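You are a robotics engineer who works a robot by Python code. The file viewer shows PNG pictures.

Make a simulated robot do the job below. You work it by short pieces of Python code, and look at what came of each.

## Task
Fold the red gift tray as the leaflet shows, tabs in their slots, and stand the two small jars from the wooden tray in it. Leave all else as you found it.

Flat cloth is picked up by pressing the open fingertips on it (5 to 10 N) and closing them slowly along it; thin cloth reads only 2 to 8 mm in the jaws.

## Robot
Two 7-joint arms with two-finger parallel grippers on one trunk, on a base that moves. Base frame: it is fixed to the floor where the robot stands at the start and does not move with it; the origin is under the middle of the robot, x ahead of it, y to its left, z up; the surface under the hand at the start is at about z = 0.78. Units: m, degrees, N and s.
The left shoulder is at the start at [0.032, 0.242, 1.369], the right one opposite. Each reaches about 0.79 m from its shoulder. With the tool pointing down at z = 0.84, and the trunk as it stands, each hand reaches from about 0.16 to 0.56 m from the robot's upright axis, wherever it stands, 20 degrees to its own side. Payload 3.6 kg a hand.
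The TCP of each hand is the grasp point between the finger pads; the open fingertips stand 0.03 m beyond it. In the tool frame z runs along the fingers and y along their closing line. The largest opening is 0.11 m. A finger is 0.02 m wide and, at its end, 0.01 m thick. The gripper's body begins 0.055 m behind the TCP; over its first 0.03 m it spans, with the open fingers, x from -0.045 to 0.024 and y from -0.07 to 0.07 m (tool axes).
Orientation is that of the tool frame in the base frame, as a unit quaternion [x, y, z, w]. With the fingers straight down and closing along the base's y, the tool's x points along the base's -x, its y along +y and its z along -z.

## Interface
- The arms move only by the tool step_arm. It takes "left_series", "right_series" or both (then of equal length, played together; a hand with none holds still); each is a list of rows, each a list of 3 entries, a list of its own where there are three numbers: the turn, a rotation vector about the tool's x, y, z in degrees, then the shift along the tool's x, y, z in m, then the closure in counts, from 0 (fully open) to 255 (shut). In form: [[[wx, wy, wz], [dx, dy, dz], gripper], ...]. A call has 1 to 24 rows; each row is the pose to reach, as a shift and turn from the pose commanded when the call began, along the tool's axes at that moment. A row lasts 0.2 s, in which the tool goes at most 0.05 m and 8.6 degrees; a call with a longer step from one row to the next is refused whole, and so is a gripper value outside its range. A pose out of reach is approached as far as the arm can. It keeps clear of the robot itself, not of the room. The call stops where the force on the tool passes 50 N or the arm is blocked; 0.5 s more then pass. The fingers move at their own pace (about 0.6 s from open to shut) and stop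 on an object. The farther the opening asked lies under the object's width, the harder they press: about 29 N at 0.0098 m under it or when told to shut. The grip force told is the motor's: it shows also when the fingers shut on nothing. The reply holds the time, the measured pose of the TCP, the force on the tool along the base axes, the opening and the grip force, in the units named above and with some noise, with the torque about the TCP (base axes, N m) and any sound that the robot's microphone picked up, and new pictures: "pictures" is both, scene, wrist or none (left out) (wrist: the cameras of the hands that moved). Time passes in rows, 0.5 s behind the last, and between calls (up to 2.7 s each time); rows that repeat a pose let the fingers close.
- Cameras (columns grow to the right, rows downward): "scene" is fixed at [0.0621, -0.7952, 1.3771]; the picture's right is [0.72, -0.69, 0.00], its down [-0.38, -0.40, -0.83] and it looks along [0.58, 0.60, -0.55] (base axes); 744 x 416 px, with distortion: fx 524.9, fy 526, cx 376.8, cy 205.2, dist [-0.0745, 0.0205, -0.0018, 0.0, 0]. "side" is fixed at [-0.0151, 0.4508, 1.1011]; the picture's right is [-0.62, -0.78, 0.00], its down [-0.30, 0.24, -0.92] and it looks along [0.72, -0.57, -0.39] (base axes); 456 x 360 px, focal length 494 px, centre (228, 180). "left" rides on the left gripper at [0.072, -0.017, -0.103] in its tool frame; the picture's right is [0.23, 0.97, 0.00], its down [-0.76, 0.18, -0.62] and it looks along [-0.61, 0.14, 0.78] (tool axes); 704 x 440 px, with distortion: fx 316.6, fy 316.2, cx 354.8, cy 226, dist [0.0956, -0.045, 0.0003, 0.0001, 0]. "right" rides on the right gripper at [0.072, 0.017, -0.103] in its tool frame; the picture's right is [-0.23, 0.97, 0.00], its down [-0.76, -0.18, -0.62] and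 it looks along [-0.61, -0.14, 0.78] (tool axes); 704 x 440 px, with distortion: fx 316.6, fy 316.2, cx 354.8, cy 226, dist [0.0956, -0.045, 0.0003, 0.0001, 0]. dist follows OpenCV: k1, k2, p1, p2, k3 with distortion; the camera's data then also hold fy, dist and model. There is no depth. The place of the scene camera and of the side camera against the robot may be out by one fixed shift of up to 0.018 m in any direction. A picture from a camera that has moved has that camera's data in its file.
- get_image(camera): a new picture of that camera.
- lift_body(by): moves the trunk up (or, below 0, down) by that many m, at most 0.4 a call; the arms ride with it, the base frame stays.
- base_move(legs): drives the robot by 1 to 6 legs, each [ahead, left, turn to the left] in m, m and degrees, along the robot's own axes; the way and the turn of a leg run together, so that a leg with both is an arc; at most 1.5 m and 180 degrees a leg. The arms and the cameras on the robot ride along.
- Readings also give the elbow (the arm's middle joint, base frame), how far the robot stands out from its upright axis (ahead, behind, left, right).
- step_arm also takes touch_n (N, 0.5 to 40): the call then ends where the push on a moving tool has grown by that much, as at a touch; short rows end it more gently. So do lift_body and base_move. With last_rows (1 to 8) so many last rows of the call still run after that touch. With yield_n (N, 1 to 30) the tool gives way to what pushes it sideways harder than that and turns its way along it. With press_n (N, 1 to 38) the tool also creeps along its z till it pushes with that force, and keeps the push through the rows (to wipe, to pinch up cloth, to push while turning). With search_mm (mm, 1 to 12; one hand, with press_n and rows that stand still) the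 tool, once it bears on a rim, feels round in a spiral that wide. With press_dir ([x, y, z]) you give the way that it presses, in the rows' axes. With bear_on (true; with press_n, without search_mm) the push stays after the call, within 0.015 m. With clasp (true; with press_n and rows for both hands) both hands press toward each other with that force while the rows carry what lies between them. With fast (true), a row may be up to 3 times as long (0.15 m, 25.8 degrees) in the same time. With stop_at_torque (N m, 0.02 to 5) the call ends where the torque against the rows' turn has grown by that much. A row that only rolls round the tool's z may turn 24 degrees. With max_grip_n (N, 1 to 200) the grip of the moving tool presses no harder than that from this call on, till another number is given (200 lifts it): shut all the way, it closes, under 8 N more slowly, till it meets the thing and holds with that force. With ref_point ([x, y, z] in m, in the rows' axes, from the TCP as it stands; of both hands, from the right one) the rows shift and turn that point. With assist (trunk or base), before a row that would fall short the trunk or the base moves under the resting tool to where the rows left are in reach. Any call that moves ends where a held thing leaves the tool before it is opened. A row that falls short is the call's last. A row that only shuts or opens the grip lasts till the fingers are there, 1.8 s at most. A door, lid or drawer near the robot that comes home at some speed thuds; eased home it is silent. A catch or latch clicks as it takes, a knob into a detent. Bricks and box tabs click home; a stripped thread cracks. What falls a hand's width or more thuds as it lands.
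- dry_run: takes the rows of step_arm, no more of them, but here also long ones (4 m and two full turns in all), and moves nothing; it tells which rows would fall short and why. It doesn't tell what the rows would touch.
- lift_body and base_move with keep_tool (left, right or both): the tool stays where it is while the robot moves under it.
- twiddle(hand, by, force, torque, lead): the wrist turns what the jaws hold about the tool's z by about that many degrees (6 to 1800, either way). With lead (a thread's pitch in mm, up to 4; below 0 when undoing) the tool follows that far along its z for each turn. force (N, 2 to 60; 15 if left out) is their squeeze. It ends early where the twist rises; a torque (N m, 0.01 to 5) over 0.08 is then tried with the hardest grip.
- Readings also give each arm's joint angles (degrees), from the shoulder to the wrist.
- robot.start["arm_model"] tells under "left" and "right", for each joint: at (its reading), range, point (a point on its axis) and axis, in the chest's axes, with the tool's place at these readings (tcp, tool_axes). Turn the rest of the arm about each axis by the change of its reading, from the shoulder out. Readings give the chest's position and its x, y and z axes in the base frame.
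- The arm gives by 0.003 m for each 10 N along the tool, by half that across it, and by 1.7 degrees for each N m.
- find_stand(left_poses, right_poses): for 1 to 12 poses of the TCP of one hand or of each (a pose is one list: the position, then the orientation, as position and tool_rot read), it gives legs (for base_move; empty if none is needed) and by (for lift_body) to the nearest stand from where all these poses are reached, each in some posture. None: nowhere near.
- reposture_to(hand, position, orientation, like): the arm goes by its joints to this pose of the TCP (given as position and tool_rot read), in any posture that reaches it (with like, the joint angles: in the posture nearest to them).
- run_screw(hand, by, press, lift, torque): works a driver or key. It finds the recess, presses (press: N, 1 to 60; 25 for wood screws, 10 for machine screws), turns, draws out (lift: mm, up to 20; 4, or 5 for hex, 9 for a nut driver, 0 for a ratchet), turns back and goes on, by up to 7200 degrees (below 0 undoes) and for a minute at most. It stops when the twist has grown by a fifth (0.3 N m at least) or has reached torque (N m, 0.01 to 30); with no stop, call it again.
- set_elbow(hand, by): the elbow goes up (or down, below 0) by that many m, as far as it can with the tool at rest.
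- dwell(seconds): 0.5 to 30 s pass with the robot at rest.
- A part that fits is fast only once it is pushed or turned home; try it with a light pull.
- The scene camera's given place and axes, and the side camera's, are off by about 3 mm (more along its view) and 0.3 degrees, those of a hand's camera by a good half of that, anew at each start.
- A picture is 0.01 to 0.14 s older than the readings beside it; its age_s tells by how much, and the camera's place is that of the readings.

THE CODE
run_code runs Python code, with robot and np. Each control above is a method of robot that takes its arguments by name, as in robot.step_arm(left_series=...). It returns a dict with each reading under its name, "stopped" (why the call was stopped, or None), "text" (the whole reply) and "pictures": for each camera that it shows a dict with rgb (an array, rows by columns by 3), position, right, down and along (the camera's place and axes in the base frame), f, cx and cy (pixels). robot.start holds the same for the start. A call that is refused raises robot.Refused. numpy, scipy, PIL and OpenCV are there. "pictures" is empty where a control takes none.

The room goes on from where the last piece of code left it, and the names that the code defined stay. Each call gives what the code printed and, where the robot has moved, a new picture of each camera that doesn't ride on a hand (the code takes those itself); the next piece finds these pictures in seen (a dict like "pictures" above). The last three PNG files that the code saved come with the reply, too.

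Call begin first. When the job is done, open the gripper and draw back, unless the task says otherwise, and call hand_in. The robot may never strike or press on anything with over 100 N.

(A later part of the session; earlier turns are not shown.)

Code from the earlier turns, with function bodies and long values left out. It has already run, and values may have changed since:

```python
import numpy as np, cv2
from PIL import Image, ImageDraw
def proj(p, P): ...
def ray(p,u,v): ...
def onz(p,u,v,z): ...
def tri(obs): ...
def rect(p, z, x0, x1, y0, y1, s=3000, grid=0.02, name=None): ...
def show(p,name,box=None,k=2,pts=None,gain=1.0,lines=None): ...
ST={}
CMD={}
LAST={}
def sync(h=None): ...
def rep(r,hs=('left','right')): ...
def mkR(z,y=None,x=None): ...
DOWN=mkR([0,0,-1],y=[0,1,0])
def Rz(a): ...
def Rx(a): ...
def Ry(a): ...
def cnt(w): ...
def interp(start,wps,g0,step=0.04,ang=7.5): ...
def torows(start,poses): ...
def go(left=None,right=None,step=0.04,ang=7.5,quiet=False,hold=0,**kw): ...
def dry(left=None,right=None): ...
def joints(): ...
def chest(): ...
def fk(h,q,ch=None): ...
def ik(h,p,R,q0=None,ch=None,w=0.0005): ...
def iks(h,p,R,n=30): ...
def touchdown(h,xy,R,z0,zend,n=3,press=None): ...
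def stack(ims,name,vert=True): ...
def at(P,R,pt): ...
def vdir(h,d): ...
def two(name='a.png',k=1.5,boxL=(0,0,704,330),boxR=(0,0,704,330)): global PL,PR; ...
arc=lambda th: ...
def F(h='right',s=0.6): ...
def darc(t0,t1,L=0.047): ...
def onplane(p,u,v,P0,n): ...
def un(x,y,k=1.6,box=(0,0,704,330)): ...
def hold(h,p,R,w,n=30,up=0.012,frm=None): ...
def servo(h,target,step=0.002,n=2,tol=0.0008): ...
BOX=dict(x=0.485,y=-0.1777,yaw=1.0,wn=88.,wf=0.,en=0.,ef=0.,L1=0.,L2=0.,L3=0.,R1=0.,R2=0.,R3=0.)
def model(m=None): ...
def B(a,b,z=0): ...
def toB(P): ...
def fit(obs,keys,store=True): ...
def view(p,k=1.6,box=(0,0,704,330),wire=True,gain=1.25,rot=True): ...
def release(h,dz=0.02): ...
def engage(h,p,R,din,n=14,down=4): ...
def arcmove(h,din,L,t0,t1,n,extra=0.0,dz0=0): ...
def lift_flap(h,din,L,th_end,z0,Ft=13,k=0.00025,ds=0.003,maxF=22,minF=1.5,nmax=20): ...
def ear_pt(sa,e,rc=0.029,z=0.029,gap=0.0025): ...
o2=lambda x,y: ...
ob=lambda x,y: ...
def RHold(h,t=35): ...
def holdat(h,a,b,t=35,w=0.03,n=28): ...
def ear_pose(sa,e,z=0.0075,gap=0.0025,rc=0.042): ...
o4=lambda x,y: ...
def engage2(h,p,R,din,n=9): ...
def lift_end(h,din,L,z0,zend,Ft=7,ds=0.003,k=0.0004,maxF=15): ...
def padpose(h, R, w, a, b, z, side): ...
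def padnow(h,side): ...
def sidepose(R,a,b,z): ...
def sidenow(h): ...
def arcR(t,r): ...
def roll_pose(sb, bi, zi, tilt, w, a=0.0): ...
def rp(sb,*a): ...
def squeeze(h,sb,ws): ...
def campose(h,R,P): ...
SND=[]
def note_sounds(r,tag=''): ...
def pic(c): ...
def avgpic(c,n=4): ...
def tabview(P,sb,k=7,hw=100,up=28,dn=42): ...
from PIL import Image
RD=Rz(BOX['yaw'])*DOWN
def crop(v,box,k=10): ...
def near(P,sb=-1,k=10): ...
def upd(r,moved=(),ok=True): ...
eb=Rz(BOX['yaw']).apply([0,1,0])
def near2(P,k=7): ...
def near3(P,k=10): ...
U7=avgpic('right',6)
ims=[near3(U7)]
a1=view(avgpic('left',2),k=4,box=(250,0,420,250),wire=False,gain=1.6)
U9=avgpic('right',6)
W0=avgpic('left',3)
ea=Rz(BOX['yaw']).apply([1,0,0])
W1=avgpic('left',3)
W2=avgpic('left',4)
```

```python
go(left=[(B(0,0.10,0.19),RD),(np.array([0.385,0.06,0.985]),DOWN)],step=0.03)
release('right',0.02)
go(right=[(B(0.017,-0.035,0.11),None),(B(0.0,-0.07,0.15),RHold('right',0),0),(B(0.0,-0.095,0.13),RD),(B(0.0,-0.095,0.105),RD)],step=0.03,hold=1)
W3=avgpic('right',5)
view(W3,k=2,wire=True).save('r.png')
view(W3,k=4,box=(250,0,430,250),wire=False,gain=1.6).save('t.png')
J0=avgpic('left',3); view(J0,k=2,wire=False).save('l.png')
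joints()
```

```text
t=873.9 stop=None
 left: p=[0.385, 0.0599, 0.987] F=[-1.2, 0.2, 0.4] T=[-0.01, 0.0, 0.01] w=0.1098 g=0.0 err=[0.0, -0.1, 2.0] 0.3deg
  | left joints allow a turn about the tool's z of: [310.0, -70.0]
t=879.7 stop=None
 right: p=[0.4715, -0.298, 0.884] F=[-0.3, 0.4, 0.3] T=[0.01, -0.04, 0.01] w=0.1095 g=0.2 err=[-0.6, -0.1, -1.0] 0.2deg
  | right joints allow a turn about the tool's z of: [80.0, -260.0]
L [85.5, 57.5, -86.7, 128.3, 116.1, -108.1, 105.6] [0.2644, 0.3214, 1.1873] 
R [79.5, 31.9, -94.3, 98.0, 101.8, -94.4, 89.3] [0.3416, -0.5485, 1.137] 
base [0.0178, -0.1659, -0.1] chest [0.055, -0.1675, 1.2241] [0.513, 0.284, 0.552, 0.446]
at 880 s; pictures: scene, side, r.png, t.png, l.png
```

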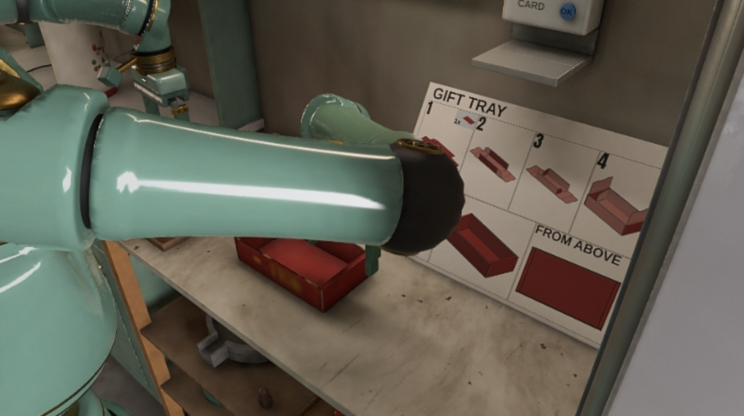

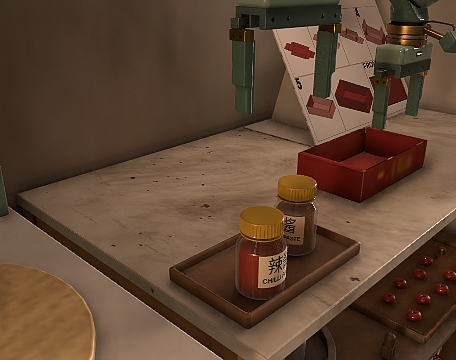

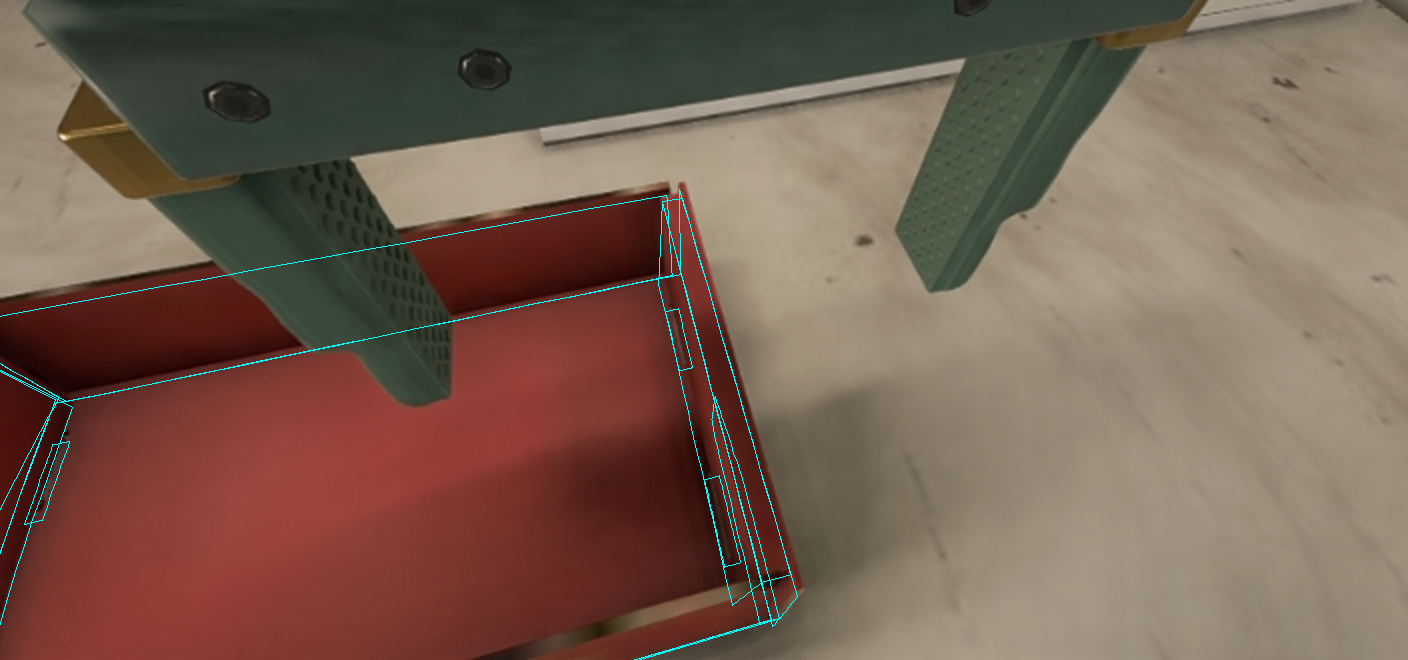

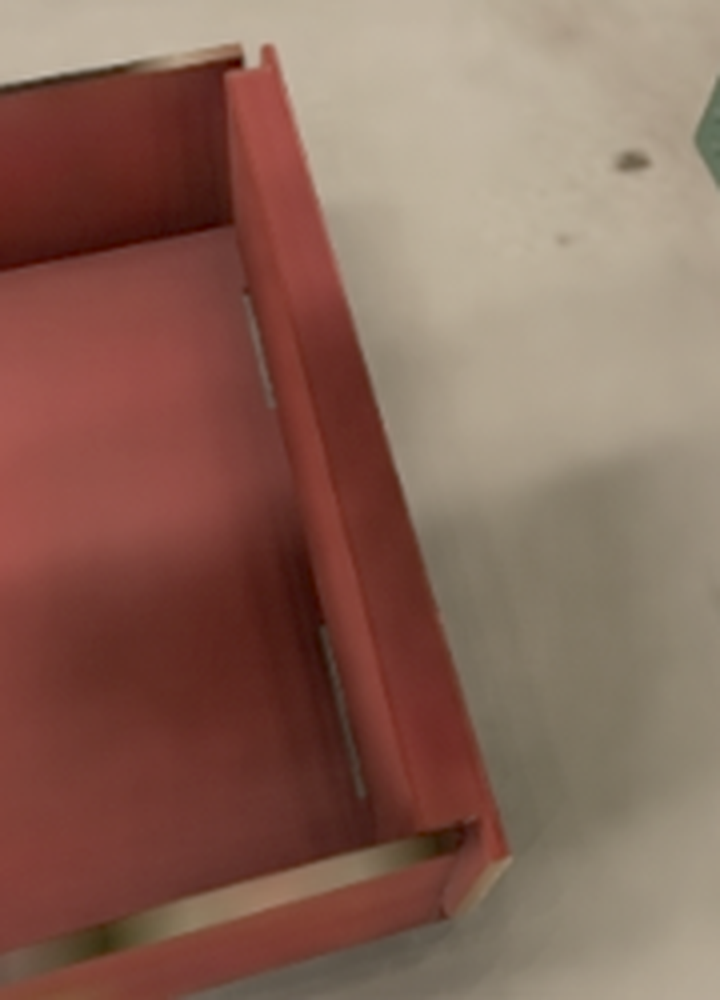

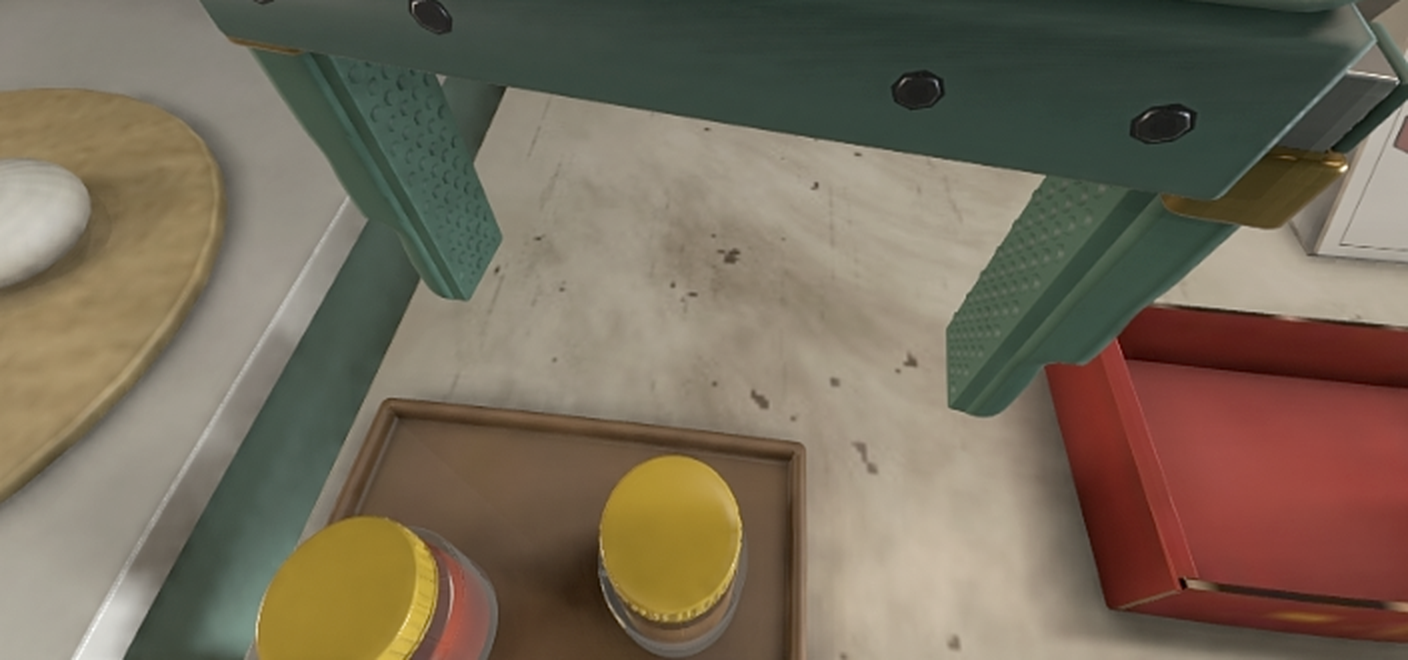

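```python
go(right=[(B(0,-0.095,0.16),RD),(B(-0.06,-0.19,0.22),RD)],step=0.03,quiet=True)
go(left=[(np.array([0.335,0.125,0.985]),DOWN)],hold=2)
J1=avgpic('left',3)
go(left=[(np.array([0.30,0.05,0.975]),DOWN)],hold=2)
J2=avgpic('left',3)
stack([view(J1,k=2,wire=False),view(J2,k=2,wire=False)],'l.png')
joints()
```

```text
t=883.1 stop=None
 left: p=[0.3348, 0.1246, 0.9885] F=[0.1, -0.5, 0.7] T=[0.01, 0.0, 0.0] w=0.1098 g=0.0 err=[-0.2, -0.4, 3.5] 0.3deg
  | left joints allow a turn about the tool's z of: [270.0, -70.0]
  !! 884.2 left hand out of reach, approached as far as the arm can: row 3 (row 3: joint 4 at its end (1 is at the shoulder); short by 0.02 m and 0.0 degrees)
FAR from command ['left']
t=884.2 stop=None
 left: p=[0.31, 0.0675, 0.9776] F=[0.1, -0.6, 0.0] T=[0.02, -0.01, -0.02] w=0.1098 g=0.1 err=[10.0, 17.5, 2.6] 0.3deg
  | left hand out of reach, approached as far as the arm can: row 3 (row 3: joint 4 at its end (1 is at the shoulder); short by 0.02 m and 0.0 degrees)
  | left joints allow a turn about the tool's z of: [310.0, -60.0]
L [82.7, 64.6, -88.4, 143.9, 111.9, -107.3, 113.9] [0.2309, 0.3403, 1.1808] 
R [92.4, 54.7, -91.2, 119.7, 118.7, -105.3, 91.0] [0.2766, -0.6508, 1.2027] 
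base [0.0178, -0.1659, -0.1] chest [0.0542, -0.1676, 1.2239] [0.467, 0.284, 0.572, 0.542]
at 884 s; pictures: scene, side, l.png
```

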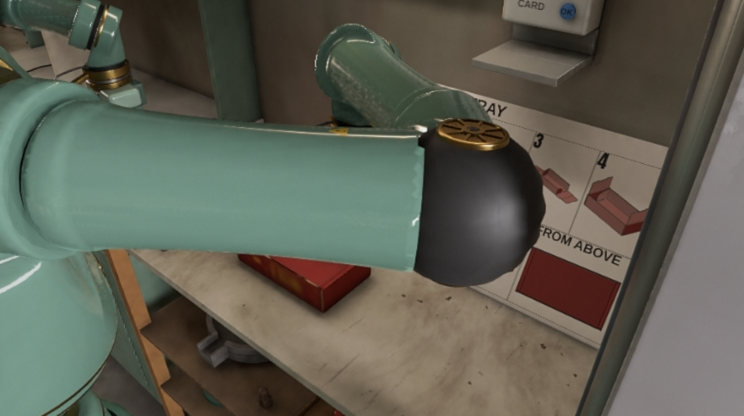

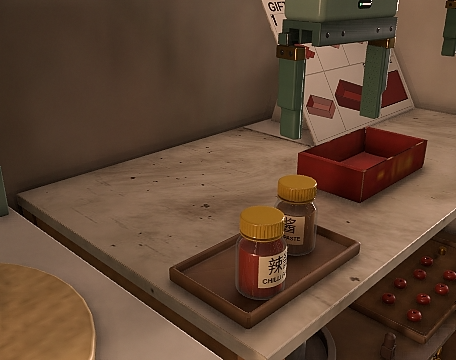

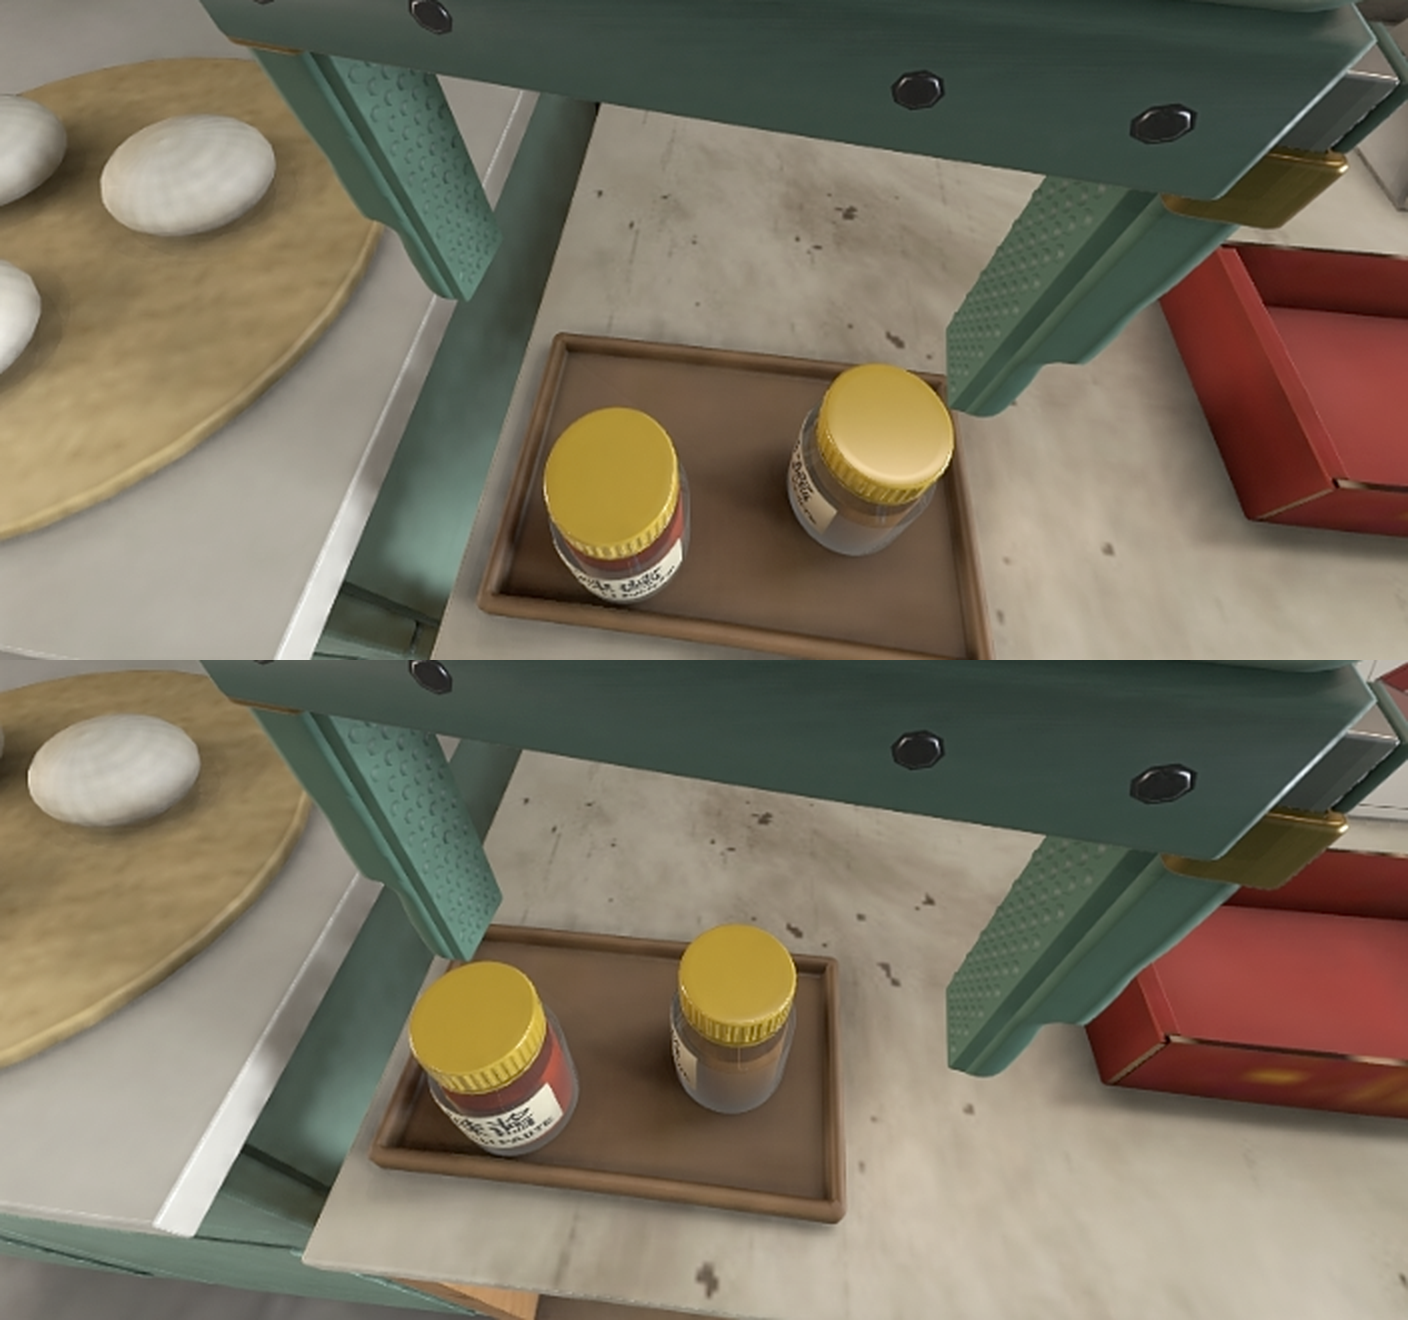

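```python
sync('left')
def U(x,y): return (703.5-(x+0.5)/2+0.0, 329.5-(y+0.5)/2)
print(un(671,530,2), U(671,530))
ob={'brown':[(J0,671,529),(J1,887,424),(J2,737,970-660)],'red':[(J0,342,599),(J1,611,475),(J2,475,1018-660)]}
JAR={}
for k,o in ob.items():
    r=tri([(p,*U(x,y)) for p,x,y in o]); print(k,r)
    JAR[k]=np.array(r[0] if isinstance(r,tuple) else r)
def circ(c,r,z): 
    t=np.linspace(0,2*np.pi,40); return np.stack([c[0]+r*np.cos(t),c[1]+r*np.sin(t),np.full(40,z)],1)
ims=[]
for p in (J0,J1,J2):
    I=Image.fromarray(p['rgb'].astype(np.uint8)).resize((1408,880),Image.BICUBIC); D=ImageDraw.Draw(I)
    for k,c in JAR.items():
        for r_,z,col in ((0.022,c[2],(0,255,255)),(0.025,0.787,(255,0,255))):
            uv=(proj(p,circ(c,r_,z))+0.5)*2; D.line([tuple(u) for u in uv],fill=col)
    ims.append(I.rotate(180).crop((200,480,1100,880)))
stack(ims,'l.png')
```

```text
(368.0, 64.5) (367.75, 64.25)
brown (array([0.35732751, 0.06262151, 0.86692107]), [array([-0.2, -0.8]), array([ 1. , -0.2]), array([-0.6,  0.8])])
red (array([0.31889101, 0.15240747, 0.86378396]), [array([-1.1, -1.6]), array([ 1.8, -1. ]), array([-1.,  2.])])
at 884 s; pictures: l.png
```

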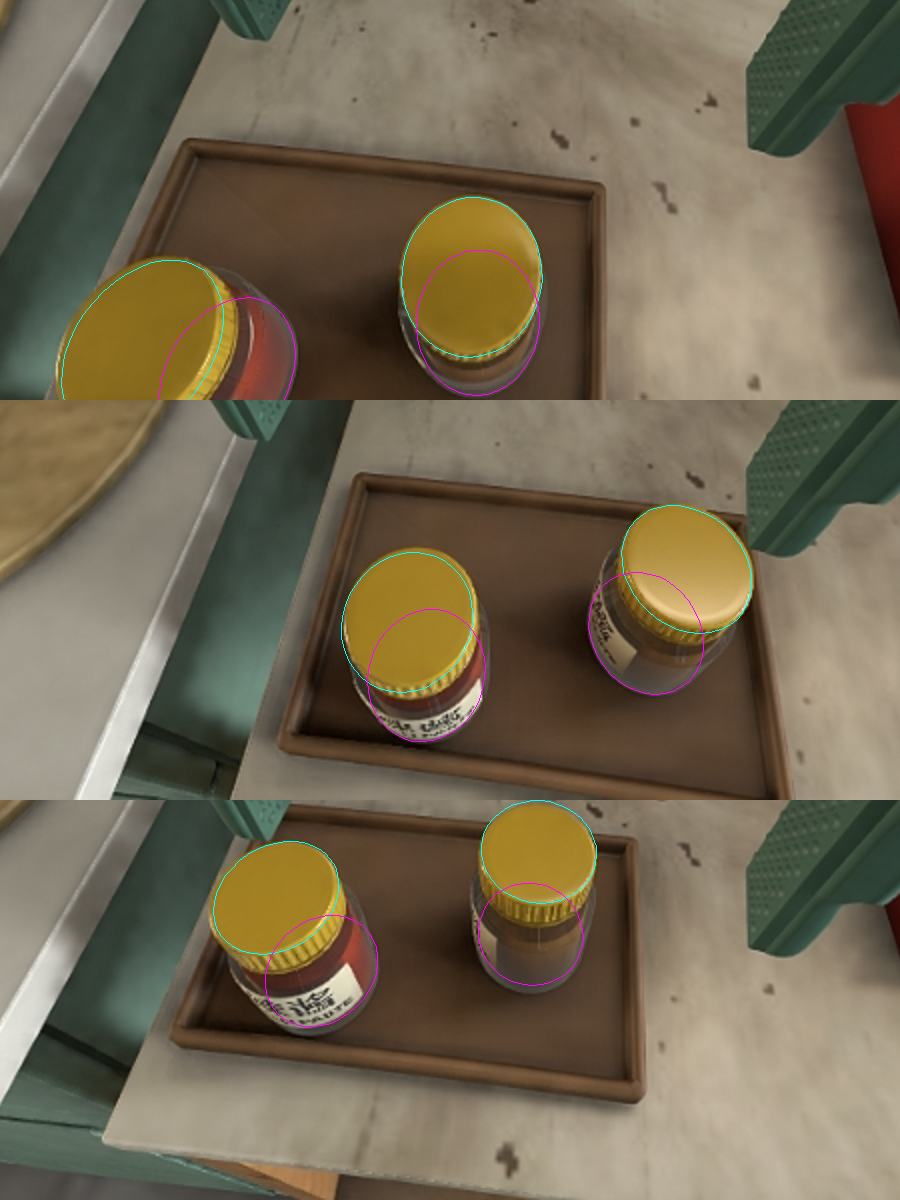

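```python
JB=np.array([0.3562,0.0622]); JR=np.array([0.317,0.1515])
go(left=[(np.array([*JB,0.96]),DOWN,cnt(0.082)),(np.array([*JB,0.925]),DOWN)],step=0.02,hold=2)
sync('left'); servo('left',np.array([*JB,0.92]))
K0=avgpic('left',2)
r=go(left=[(CMD['left'][0]+[0,0,-0.07],None)],step=0.01,touch_n=4,hold=1)
K1=avgpic('left',2)
stack([view(K0,k=2,wire=False),view(K1,k=2,wire=False)],'l.png')
```

```text
t=885.7 stop=None
 left: p=[0.3577, 0.0621, 0.9241] F=[0.1, -1.2, 0.0] T=[0.03, 0.03, 0.0] w=0.0822 g=0.1 err=[1.5, -0.1, -0.9] 0.3deg
  | left joints allow a turn about the tool's z of: [280.0, -70.0]
t=890.3 stop=None
 left: p=[0.3549, 0.0619, 0.8501] F=[0.2, -0.3, 0.2] T=[-0.01, 0.01, -0.05] w=0.0822 g=0.0 err=[-0.4, 0.4, 0.3] 0.2deg
  | left joints allow a turn about the tool's z of: [270.0, -70.0]
at 890 s; pictures: scene, side, l.png
```

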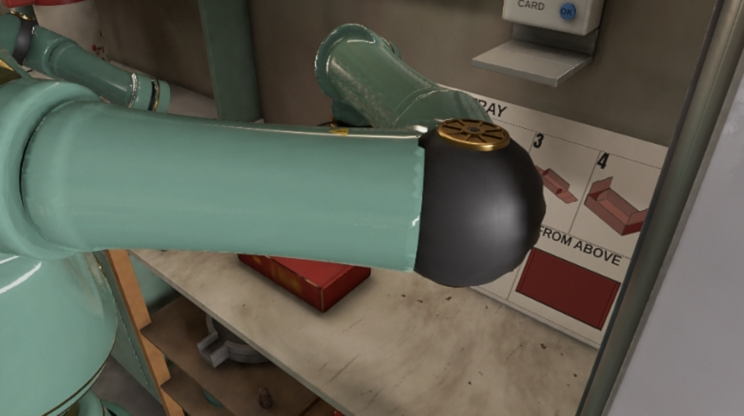

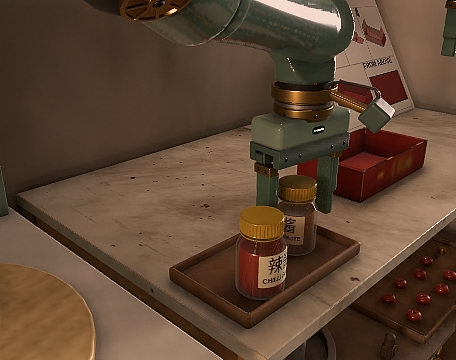

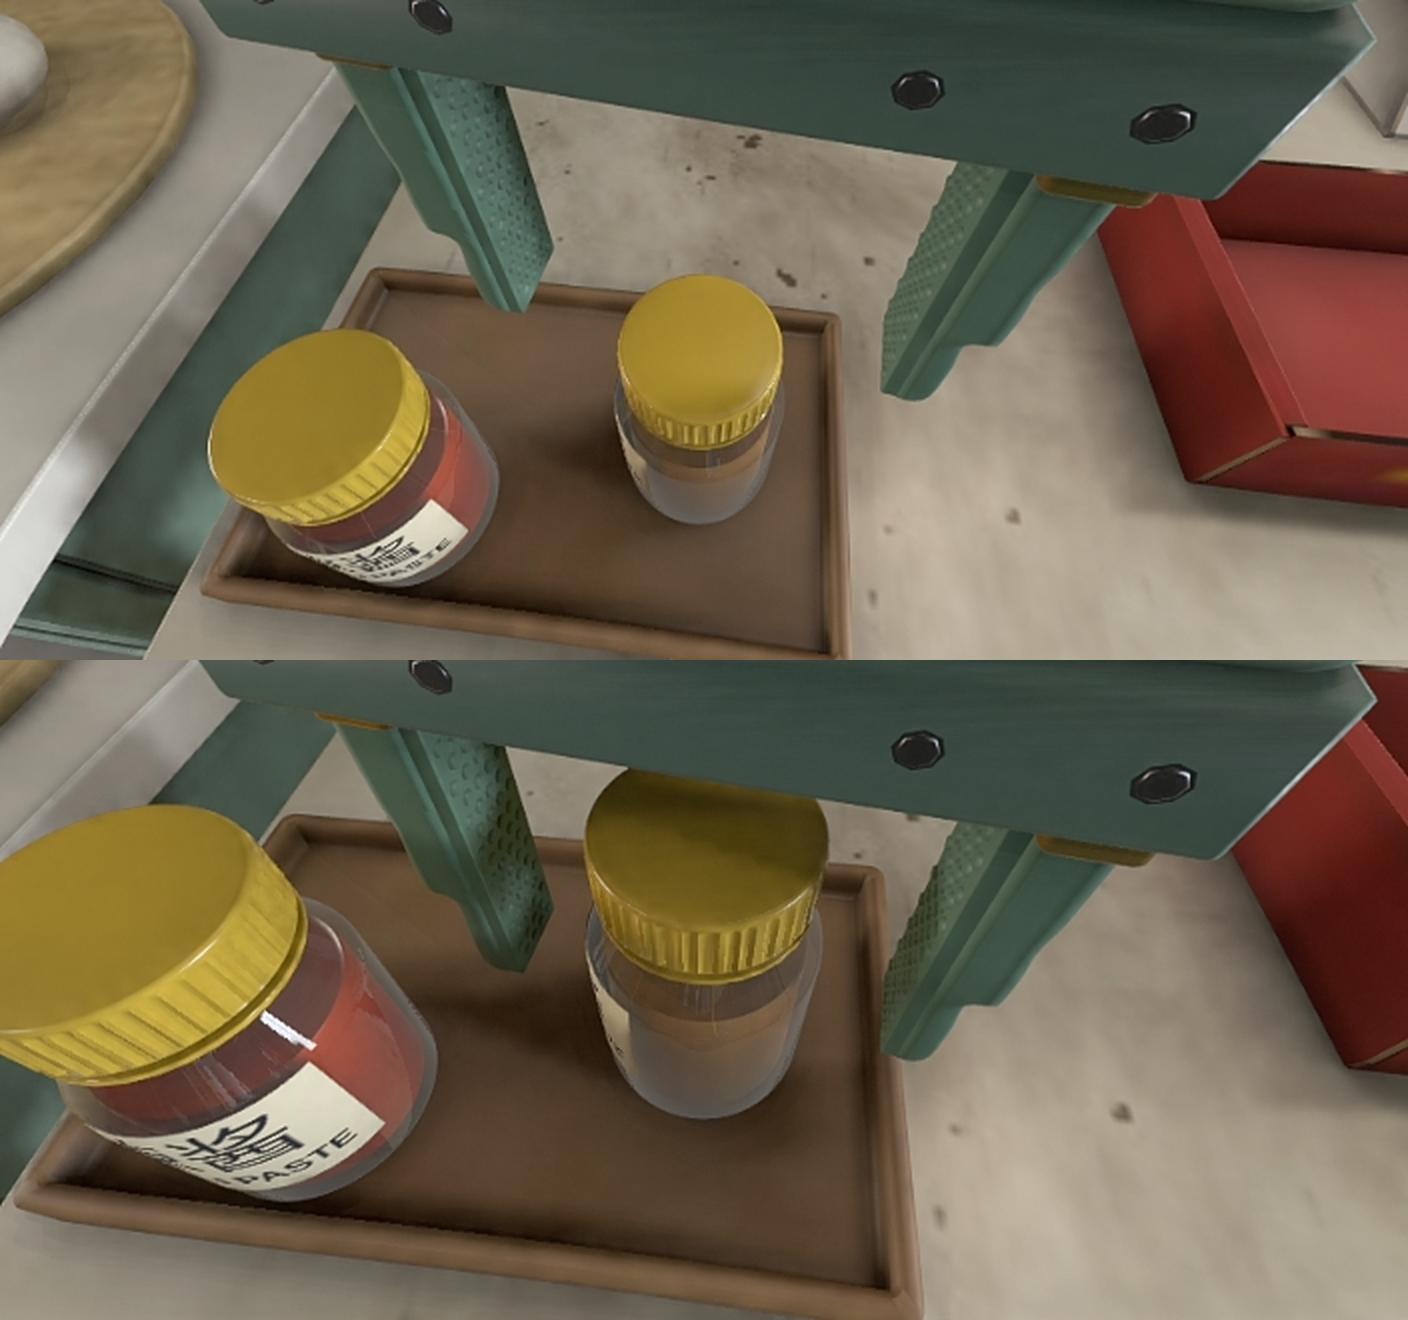

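```python
r=tri([(K0,*U(700,346)),(K1,*U(707,178)),(J0,*U(671,529)),(J1,*U(887,424))]); print(r, ST['left'][0])
c=np.array(r[0]); d=c[:2]-ST['left'][0][:2]; print('offset',d)
if np.linalg.norm(d)>0.0015 and np.linalg.norm(d)<0.008:
    go(left=[(CMD['left'][0]+[*d,0],None)],step=0.002,hold=1,quiet=True)
go(left=[(None,None,cnt(w)) for w in (0.072,0.064,0.058,0.053,0.049,0.045,0.043)],hold=4)
print(LAST.get('left_mean force'))
zg=ST['left'][0][2]
go(left=[(CMD['left'][0]+[0,0,0.015],None)],step=0.005,hold=3)
print(LAST.get('left_mean force'))
K2=avgpic('left',2); view(K2,k=2,wire=False).save('l.png')
```

```text
(array([0.3576304 , 0.06208512, 0.86621829]), [array([0.7, 1.4]), array([ 0.4, -0.2]), array([-1.2, -0.8]), array([ 0.4, -0.4])]) [0.3549 0.0619 0.8501]
offset [0.0027304  0.00018512]
t=894.1 stop=None
 left: p=[0.3582, 0.0613, 0.8514] F=[0.0, 0.7, 0.3] T=[0.0, 0.03, 0.0] w=0.0509 g=22.9 err=[0.2, -0.4, 1.6] 0.3deg
  | left joints allow a turn about the tool's z of: [270.0, -70.0]
[-0.36, 0.29, 0.61]
t=895.4 stop=None
 left: p=[0.3553, 0.0619, 0.8666] F=[-1.0, 0.0, -2.8] T=[0.0, 0.02, 0.01] w=0.0509 g=22.4 err=[-2.7, 0.2, 1.8] 0.3deg
  | left joints allow a turn about the tool's z of: [270.0, -70.0]
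[0.14, 0.29, -2.53]
at 895 s; pictures: scene, side, l.png
```

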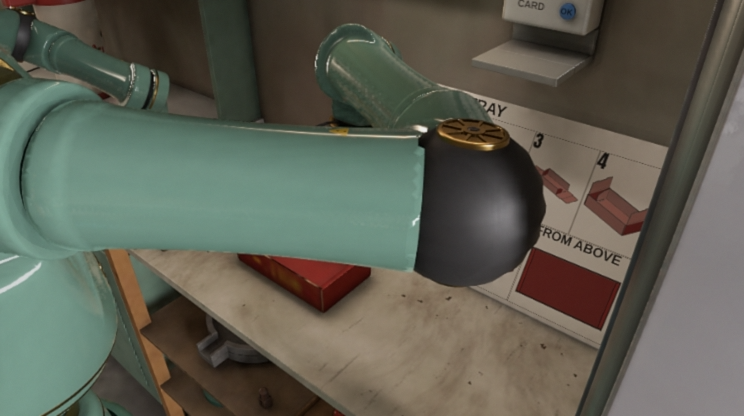

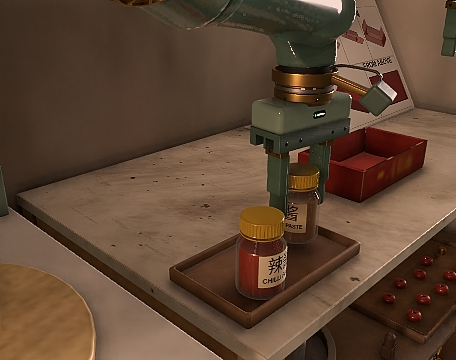

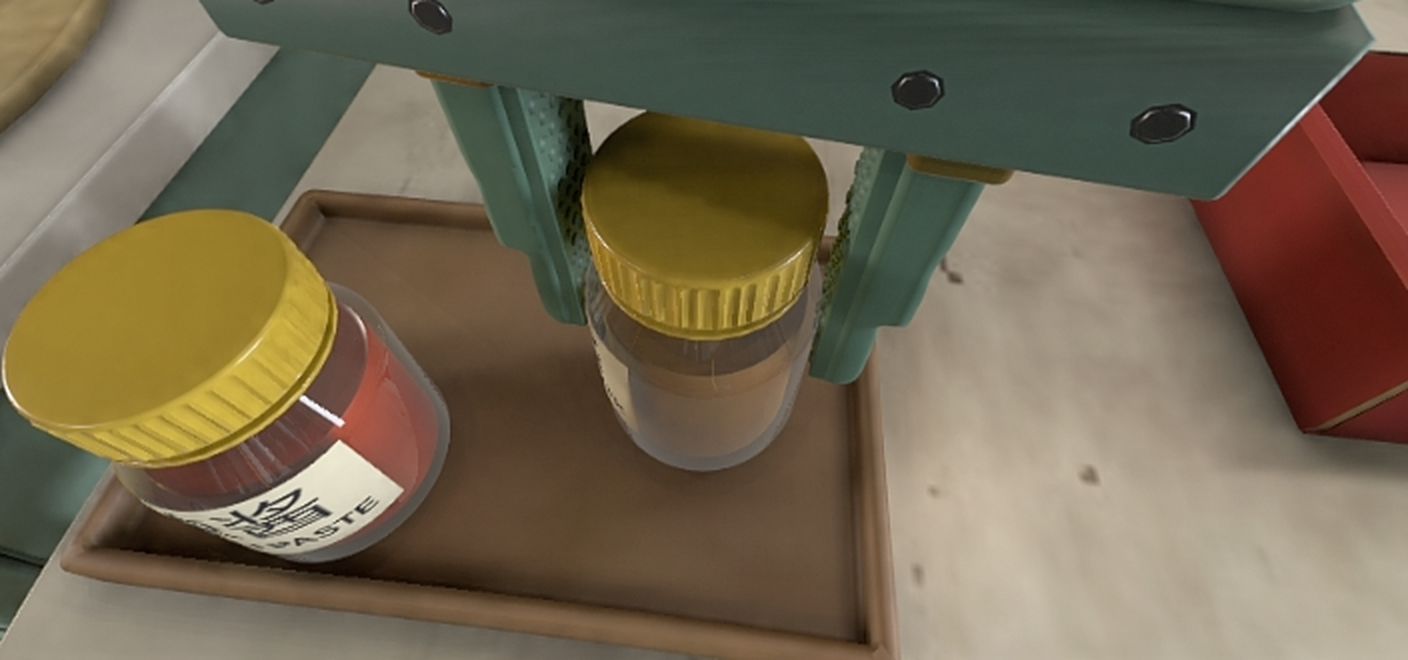

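```python
for p,R in ((B(-0.07,-0.235,0.18),RD),(B(-0.10,-0.235,0.16),RD),(B(-0.10,-0.22,0.16),RHold('right',20)),(B(-0.08,-0.2,0.16),RHold('right',30))):
    print(np.round(p,3),ik('right',p,R))
print(ik('left',B(0,-0.042,0.07),RD),ik('left',B(0,-0.042,0.16),RD))
```

```text
[ 0.421 -0.446  0.96 ] (array([  86.,   62.,  -91.,  119.,  111., -100.,   81.]), 0.0, 0.0, array([ 0.243, -0.671,  1.189]))
[ 0.391 -0.45   0.94 ] (array([ 83.,  65., -93., 124., 106., -97.,  82.]), 0.0, 0.0, array([ 0.226, -0.681,  1.184]))
[ 0.389 -0.435  0.94 ] (array([ 72.,  71., -81., 120., 114., -81., -30.]), 0.0, 0.0, array([ 0.192, -0.695,  1.171]))
[ 0.407 -0.412  0.94 ] (array([ 64.,  68., -73., 114., 121., -77., -38.]), 0.0, 0.0, array([ 0.199, -0.688,  1.152]))
(array([ 71.,  -5., -89.,  66.,  96., -99., 110.]), 0.0, 0.0, array([0.353, 0.017, 1.09 ])) (array([  83.,   -3.,  -89.,   75.,  110., -107.,  119.]), 0.0, 0.0, array([0.375, 0.029, 1.147]))
at 895 s; pictures: none, as the robot has not moved
```

```python
go(right=[(B(-0.07,-0.235,0.18),RD,cnt(0.04))],step=0.02)
go(left=[(np.array([*JB,0.95]),DOWN),(B(0,0.05,0.17),RD),(B(0,-0.042,0.16),RD),(B(0,-0.042,0.135),RD)],step=0.02,hold=2)
sync('left'); servo('left',B(0,-0.042,0.132))
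K3=avgpic('left',2); view(K3,k=2,wire=True).save('l.png')
joints()
```

```text
t=896.7 stop=None
 right: p=[0.4194, -0.4448, 0.9571] F=[0.2, -0.2, 0.0] T=[0.01, -0.01, -0.02] w=0.0401 g=0.0 err=[-1.6, 1.0, -2.9] 0.1deg
  | right joints allow a turn about the tool's z of: [90.0, -260.0]
t=902.3 stop=None
 left: p=[0.4625, -0.2452, 0.917] F=[-0.2, 0.4, -1.9] T=[0.02, 0.0, -0.01] w=0.0509 g=22.9 err=[-2.7, 0.1, 2.0] 0.4deg
  | left joints allow a turn about the tool's z of: [290.0, -90.0]
L [80.0, -3.1, -90.0, 72.9, 106.1, -103.7, 116.3] [0.3684, 0.0259, 1.1296] 
R [85.6, 62.0, -90.8, 119.1, 111.1, -100.2, 81.1] [0.2434, -0.6712, 1.187] 
base [0.0178, -0.1659, -0.1] chest [0.0548, -0.1681, 1.2234] [0.508, 0.284, 0.298, 0.569]
at 904 s; pictures: scene, side, l.png
```

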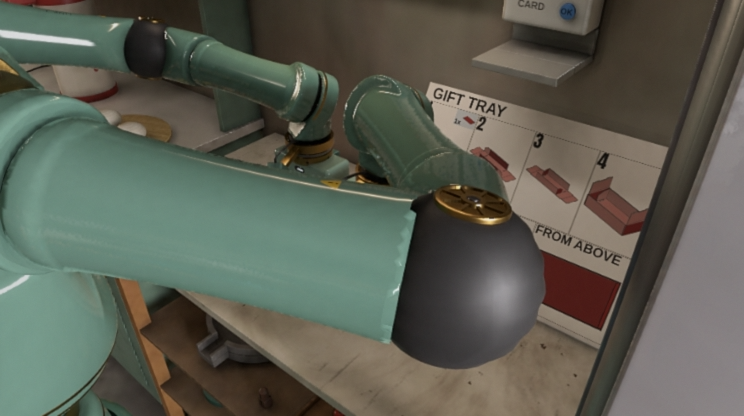

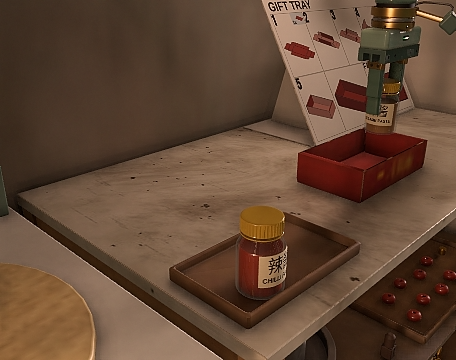

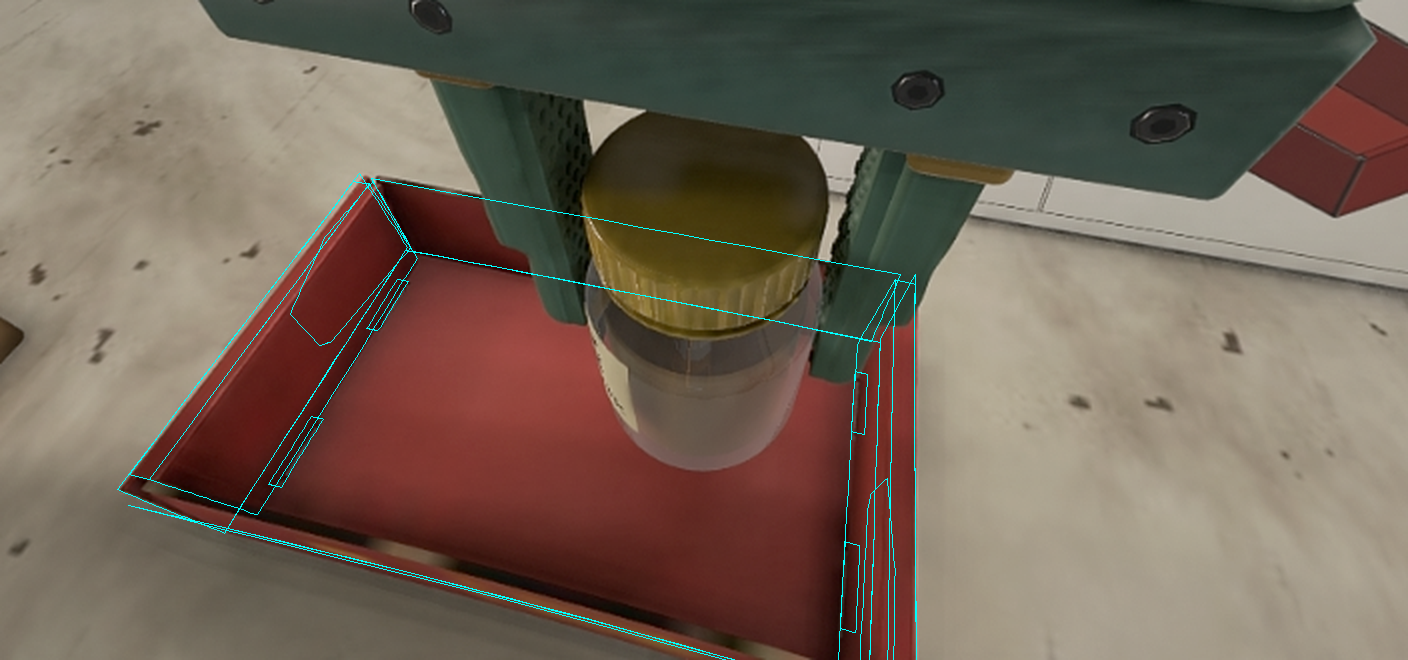

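```python
r=go(left=[(CMD['left'][0]+[0,0,-0.052],None)],step=0.008,touch_n=4)
print(toB(ST['left'][0]))
if not r['stopped']:
    r=go(left=[(CMD['left'][0]+[0,0,-0.018],None)],step=0.0012,touch_n=2.5)
print(toB(ST['left'][0])); F('left')
K4=avgpic('left',2); view(K4,k=2,wire=False).save('l.png')
```

```text
t=906.8 stop=None
 left: p=[0.4656, -0.2463, 0.859] F=[0.6, -0.9, -2.0] T=[0.0, 0.02, -0.02] w=0.0509 g=22.5 err=[1.1, -1.7, -1.4] 0.1deg
  | left joints allow a turn about the tool's z of: [280.0, -60.0]
[ 0.00027537 -0.04300575  0.079     ]
t=909.9 stop=stopped in row 13 (left hand): the force on the tool changed by as much as was asked; the commanded pose now lies on the row's line, as far along as the tool got
 left: p=[0.4642, -0.2465, 0.8485] F=[0.3, -0.4, -1.4] T=[0.04, -0.04, -0.02] w=0.0509 g=23.0 err=[-0.3, -1.9, 6.1] 0.2deg
  | left joints allow a turn about the tool's z of: [280.0, -60.0]
  | stopped in row 13 (left hand): the force on the tool changed by as much as was asked; the commanded pose now lies on the row's line, as far along as the tool got
[-0.00113876 -0.04302085  0.0685    ]
  left [0.4641, -0.2464, 0.8485] F [-0.2, -0.3, -2.6] T [0.01, 0.01, -0.03] w 0.0509 | other F [-0.3, 0.0, -0.1]
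at 910 s; pictures: scene, side, l.png
```

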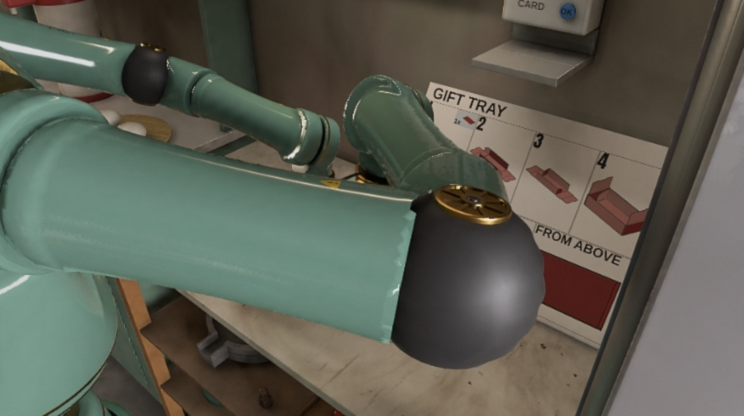

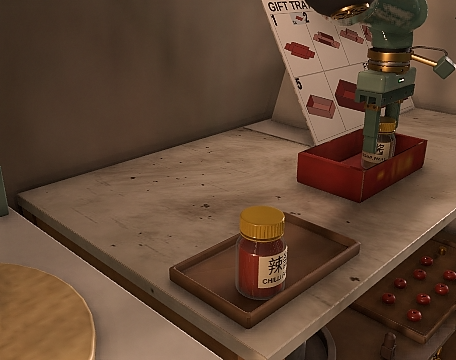

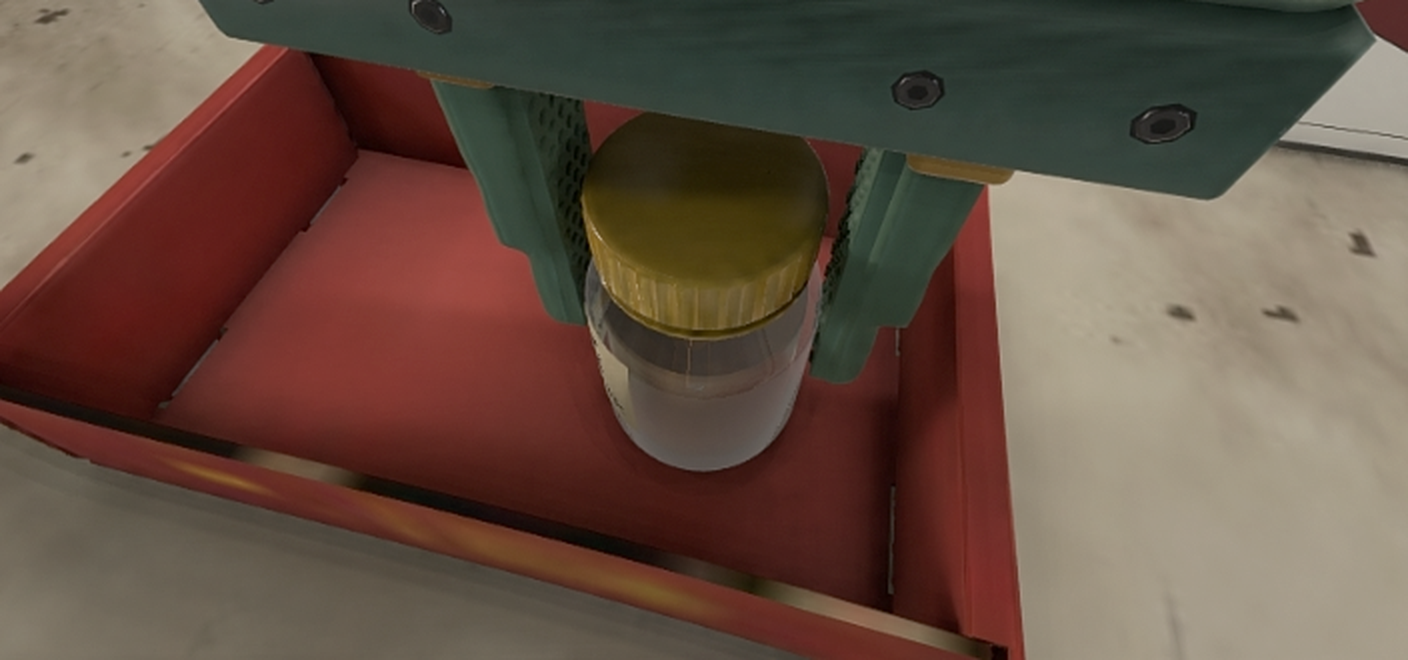

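```python
def setdown(h='left'):
    for i in range(6):
        go(**{h:[(CMD[h][0]+[0,0,-0.0008],None)]},hold=3,quiet=True)
        f=LAST.get(h+'_mean force',LAST[h+'_force']); print(np.round(toB(ST[h][0]),4),f)
        if f[2]>-0.6: return True
    return False
if setdown():
    go(left=[(None,None,cnt(w)) for w in (0.048,0.053,0.058,0.063,0.067)],hold=3)
    go(left=[(CMD['left'][0]+[0,0,0.07],None)],step=0.008,touch_n=4)
    sync('left')
K5=avgpic('left',2); view(K5,k=2,wire=False).save('l.png')
```

```text
[-0.001  -0.0429  0.0685] [-0.39, 0.31, 1.25]
t=913.5 stop=None
 left: p=[0.4639, -0.2463, 0.8476] F=[-1.0, -0.1, 0.1] T=[-0.02, 0.02, 0.0] w=0.0669 g=0.1 err=[-0.3, 0.2, -0.1] 0.6deg
  | left joints allow a turn about the tool's z of: [280.0, -60.0]
t=916.7 stop=None
 left: p=[0.4647, -0.2458, 0.9174] F=[-0.5, -0.2, 0.3] T=[0.0, 0.01, 0.01] w=0.0669 g=0.1 err=[0.5, 0.7, -0.3] 0.6deg
  | left joints allow a turn about the tool's z of: [290.0, -90.0]
at 917 s; pictures: scene, side, l.png
```

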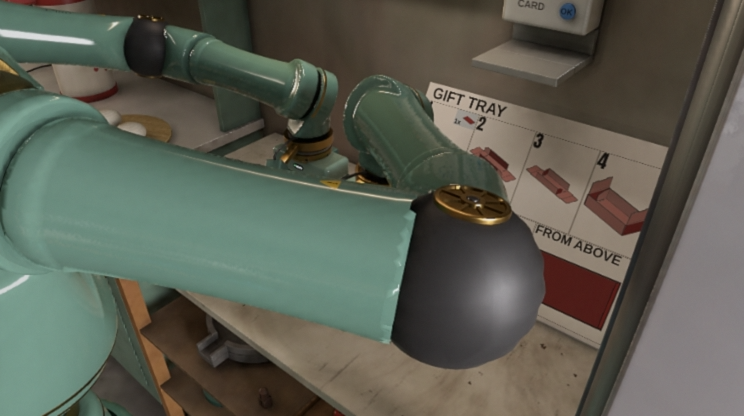

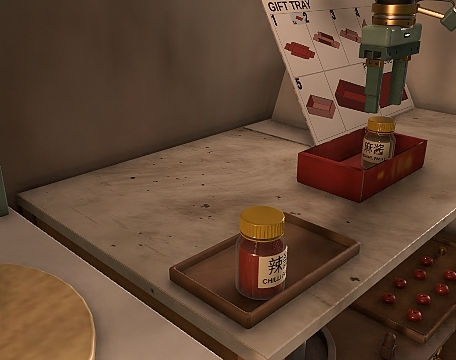

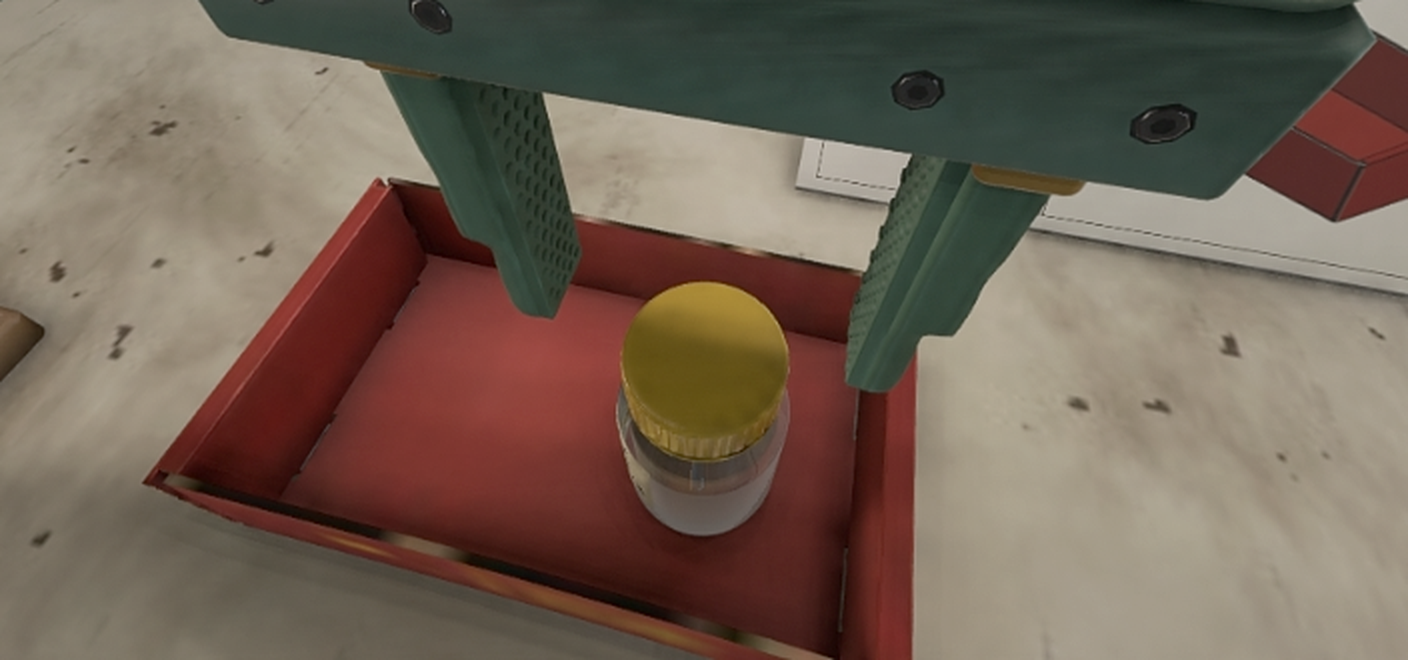

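```python
JR=np.array([0.3183,0.1517])
go(left=[(B(0,-0.042,0.175),RD,cnt(0.082)),(np.array([0.36,0.08,0.96]),DOWN),(np.array([*JR,0.95]),DOWN),(np.array([*JR,0.925]),DOWN)],step=0.025,hold=2)
sync('left'); servo('left',np.array([*JR,0.92]))
K0=avgpic('left',2)
view(K0,k=2,wire=False).save('l.png'); joints()
```

```text
t=921.5 stop=None
 left: p=[0.3198, 0.1503, 0.9217] F=[0.1, 0.2, 0.4] T=[0.02, 0.02, 0.0] w=0.0819 g=0.1 err=[1.5, -1.4, -3.3] 0.3deg
  | left joints allow a turn about the tool's z of: [250.0, -80.0]
L [70.1, 80.7, -87.6, 136.4, 96.5, -91.4, 85.3] [0.1486, 0.377, 1.1861] 
R [85.7, 62.0, -90.7, 119.2, 111.2, -100.3, 81.1] [0.2434, -0.6712, 1.187] 
base [0.0178, -0.1659, -0.1] chest [0.0547, -0.1687, 1.2228] [0.463, 0.284, 0.61, 0.568]
at 923 s; pictures: scene, side, l.png
```

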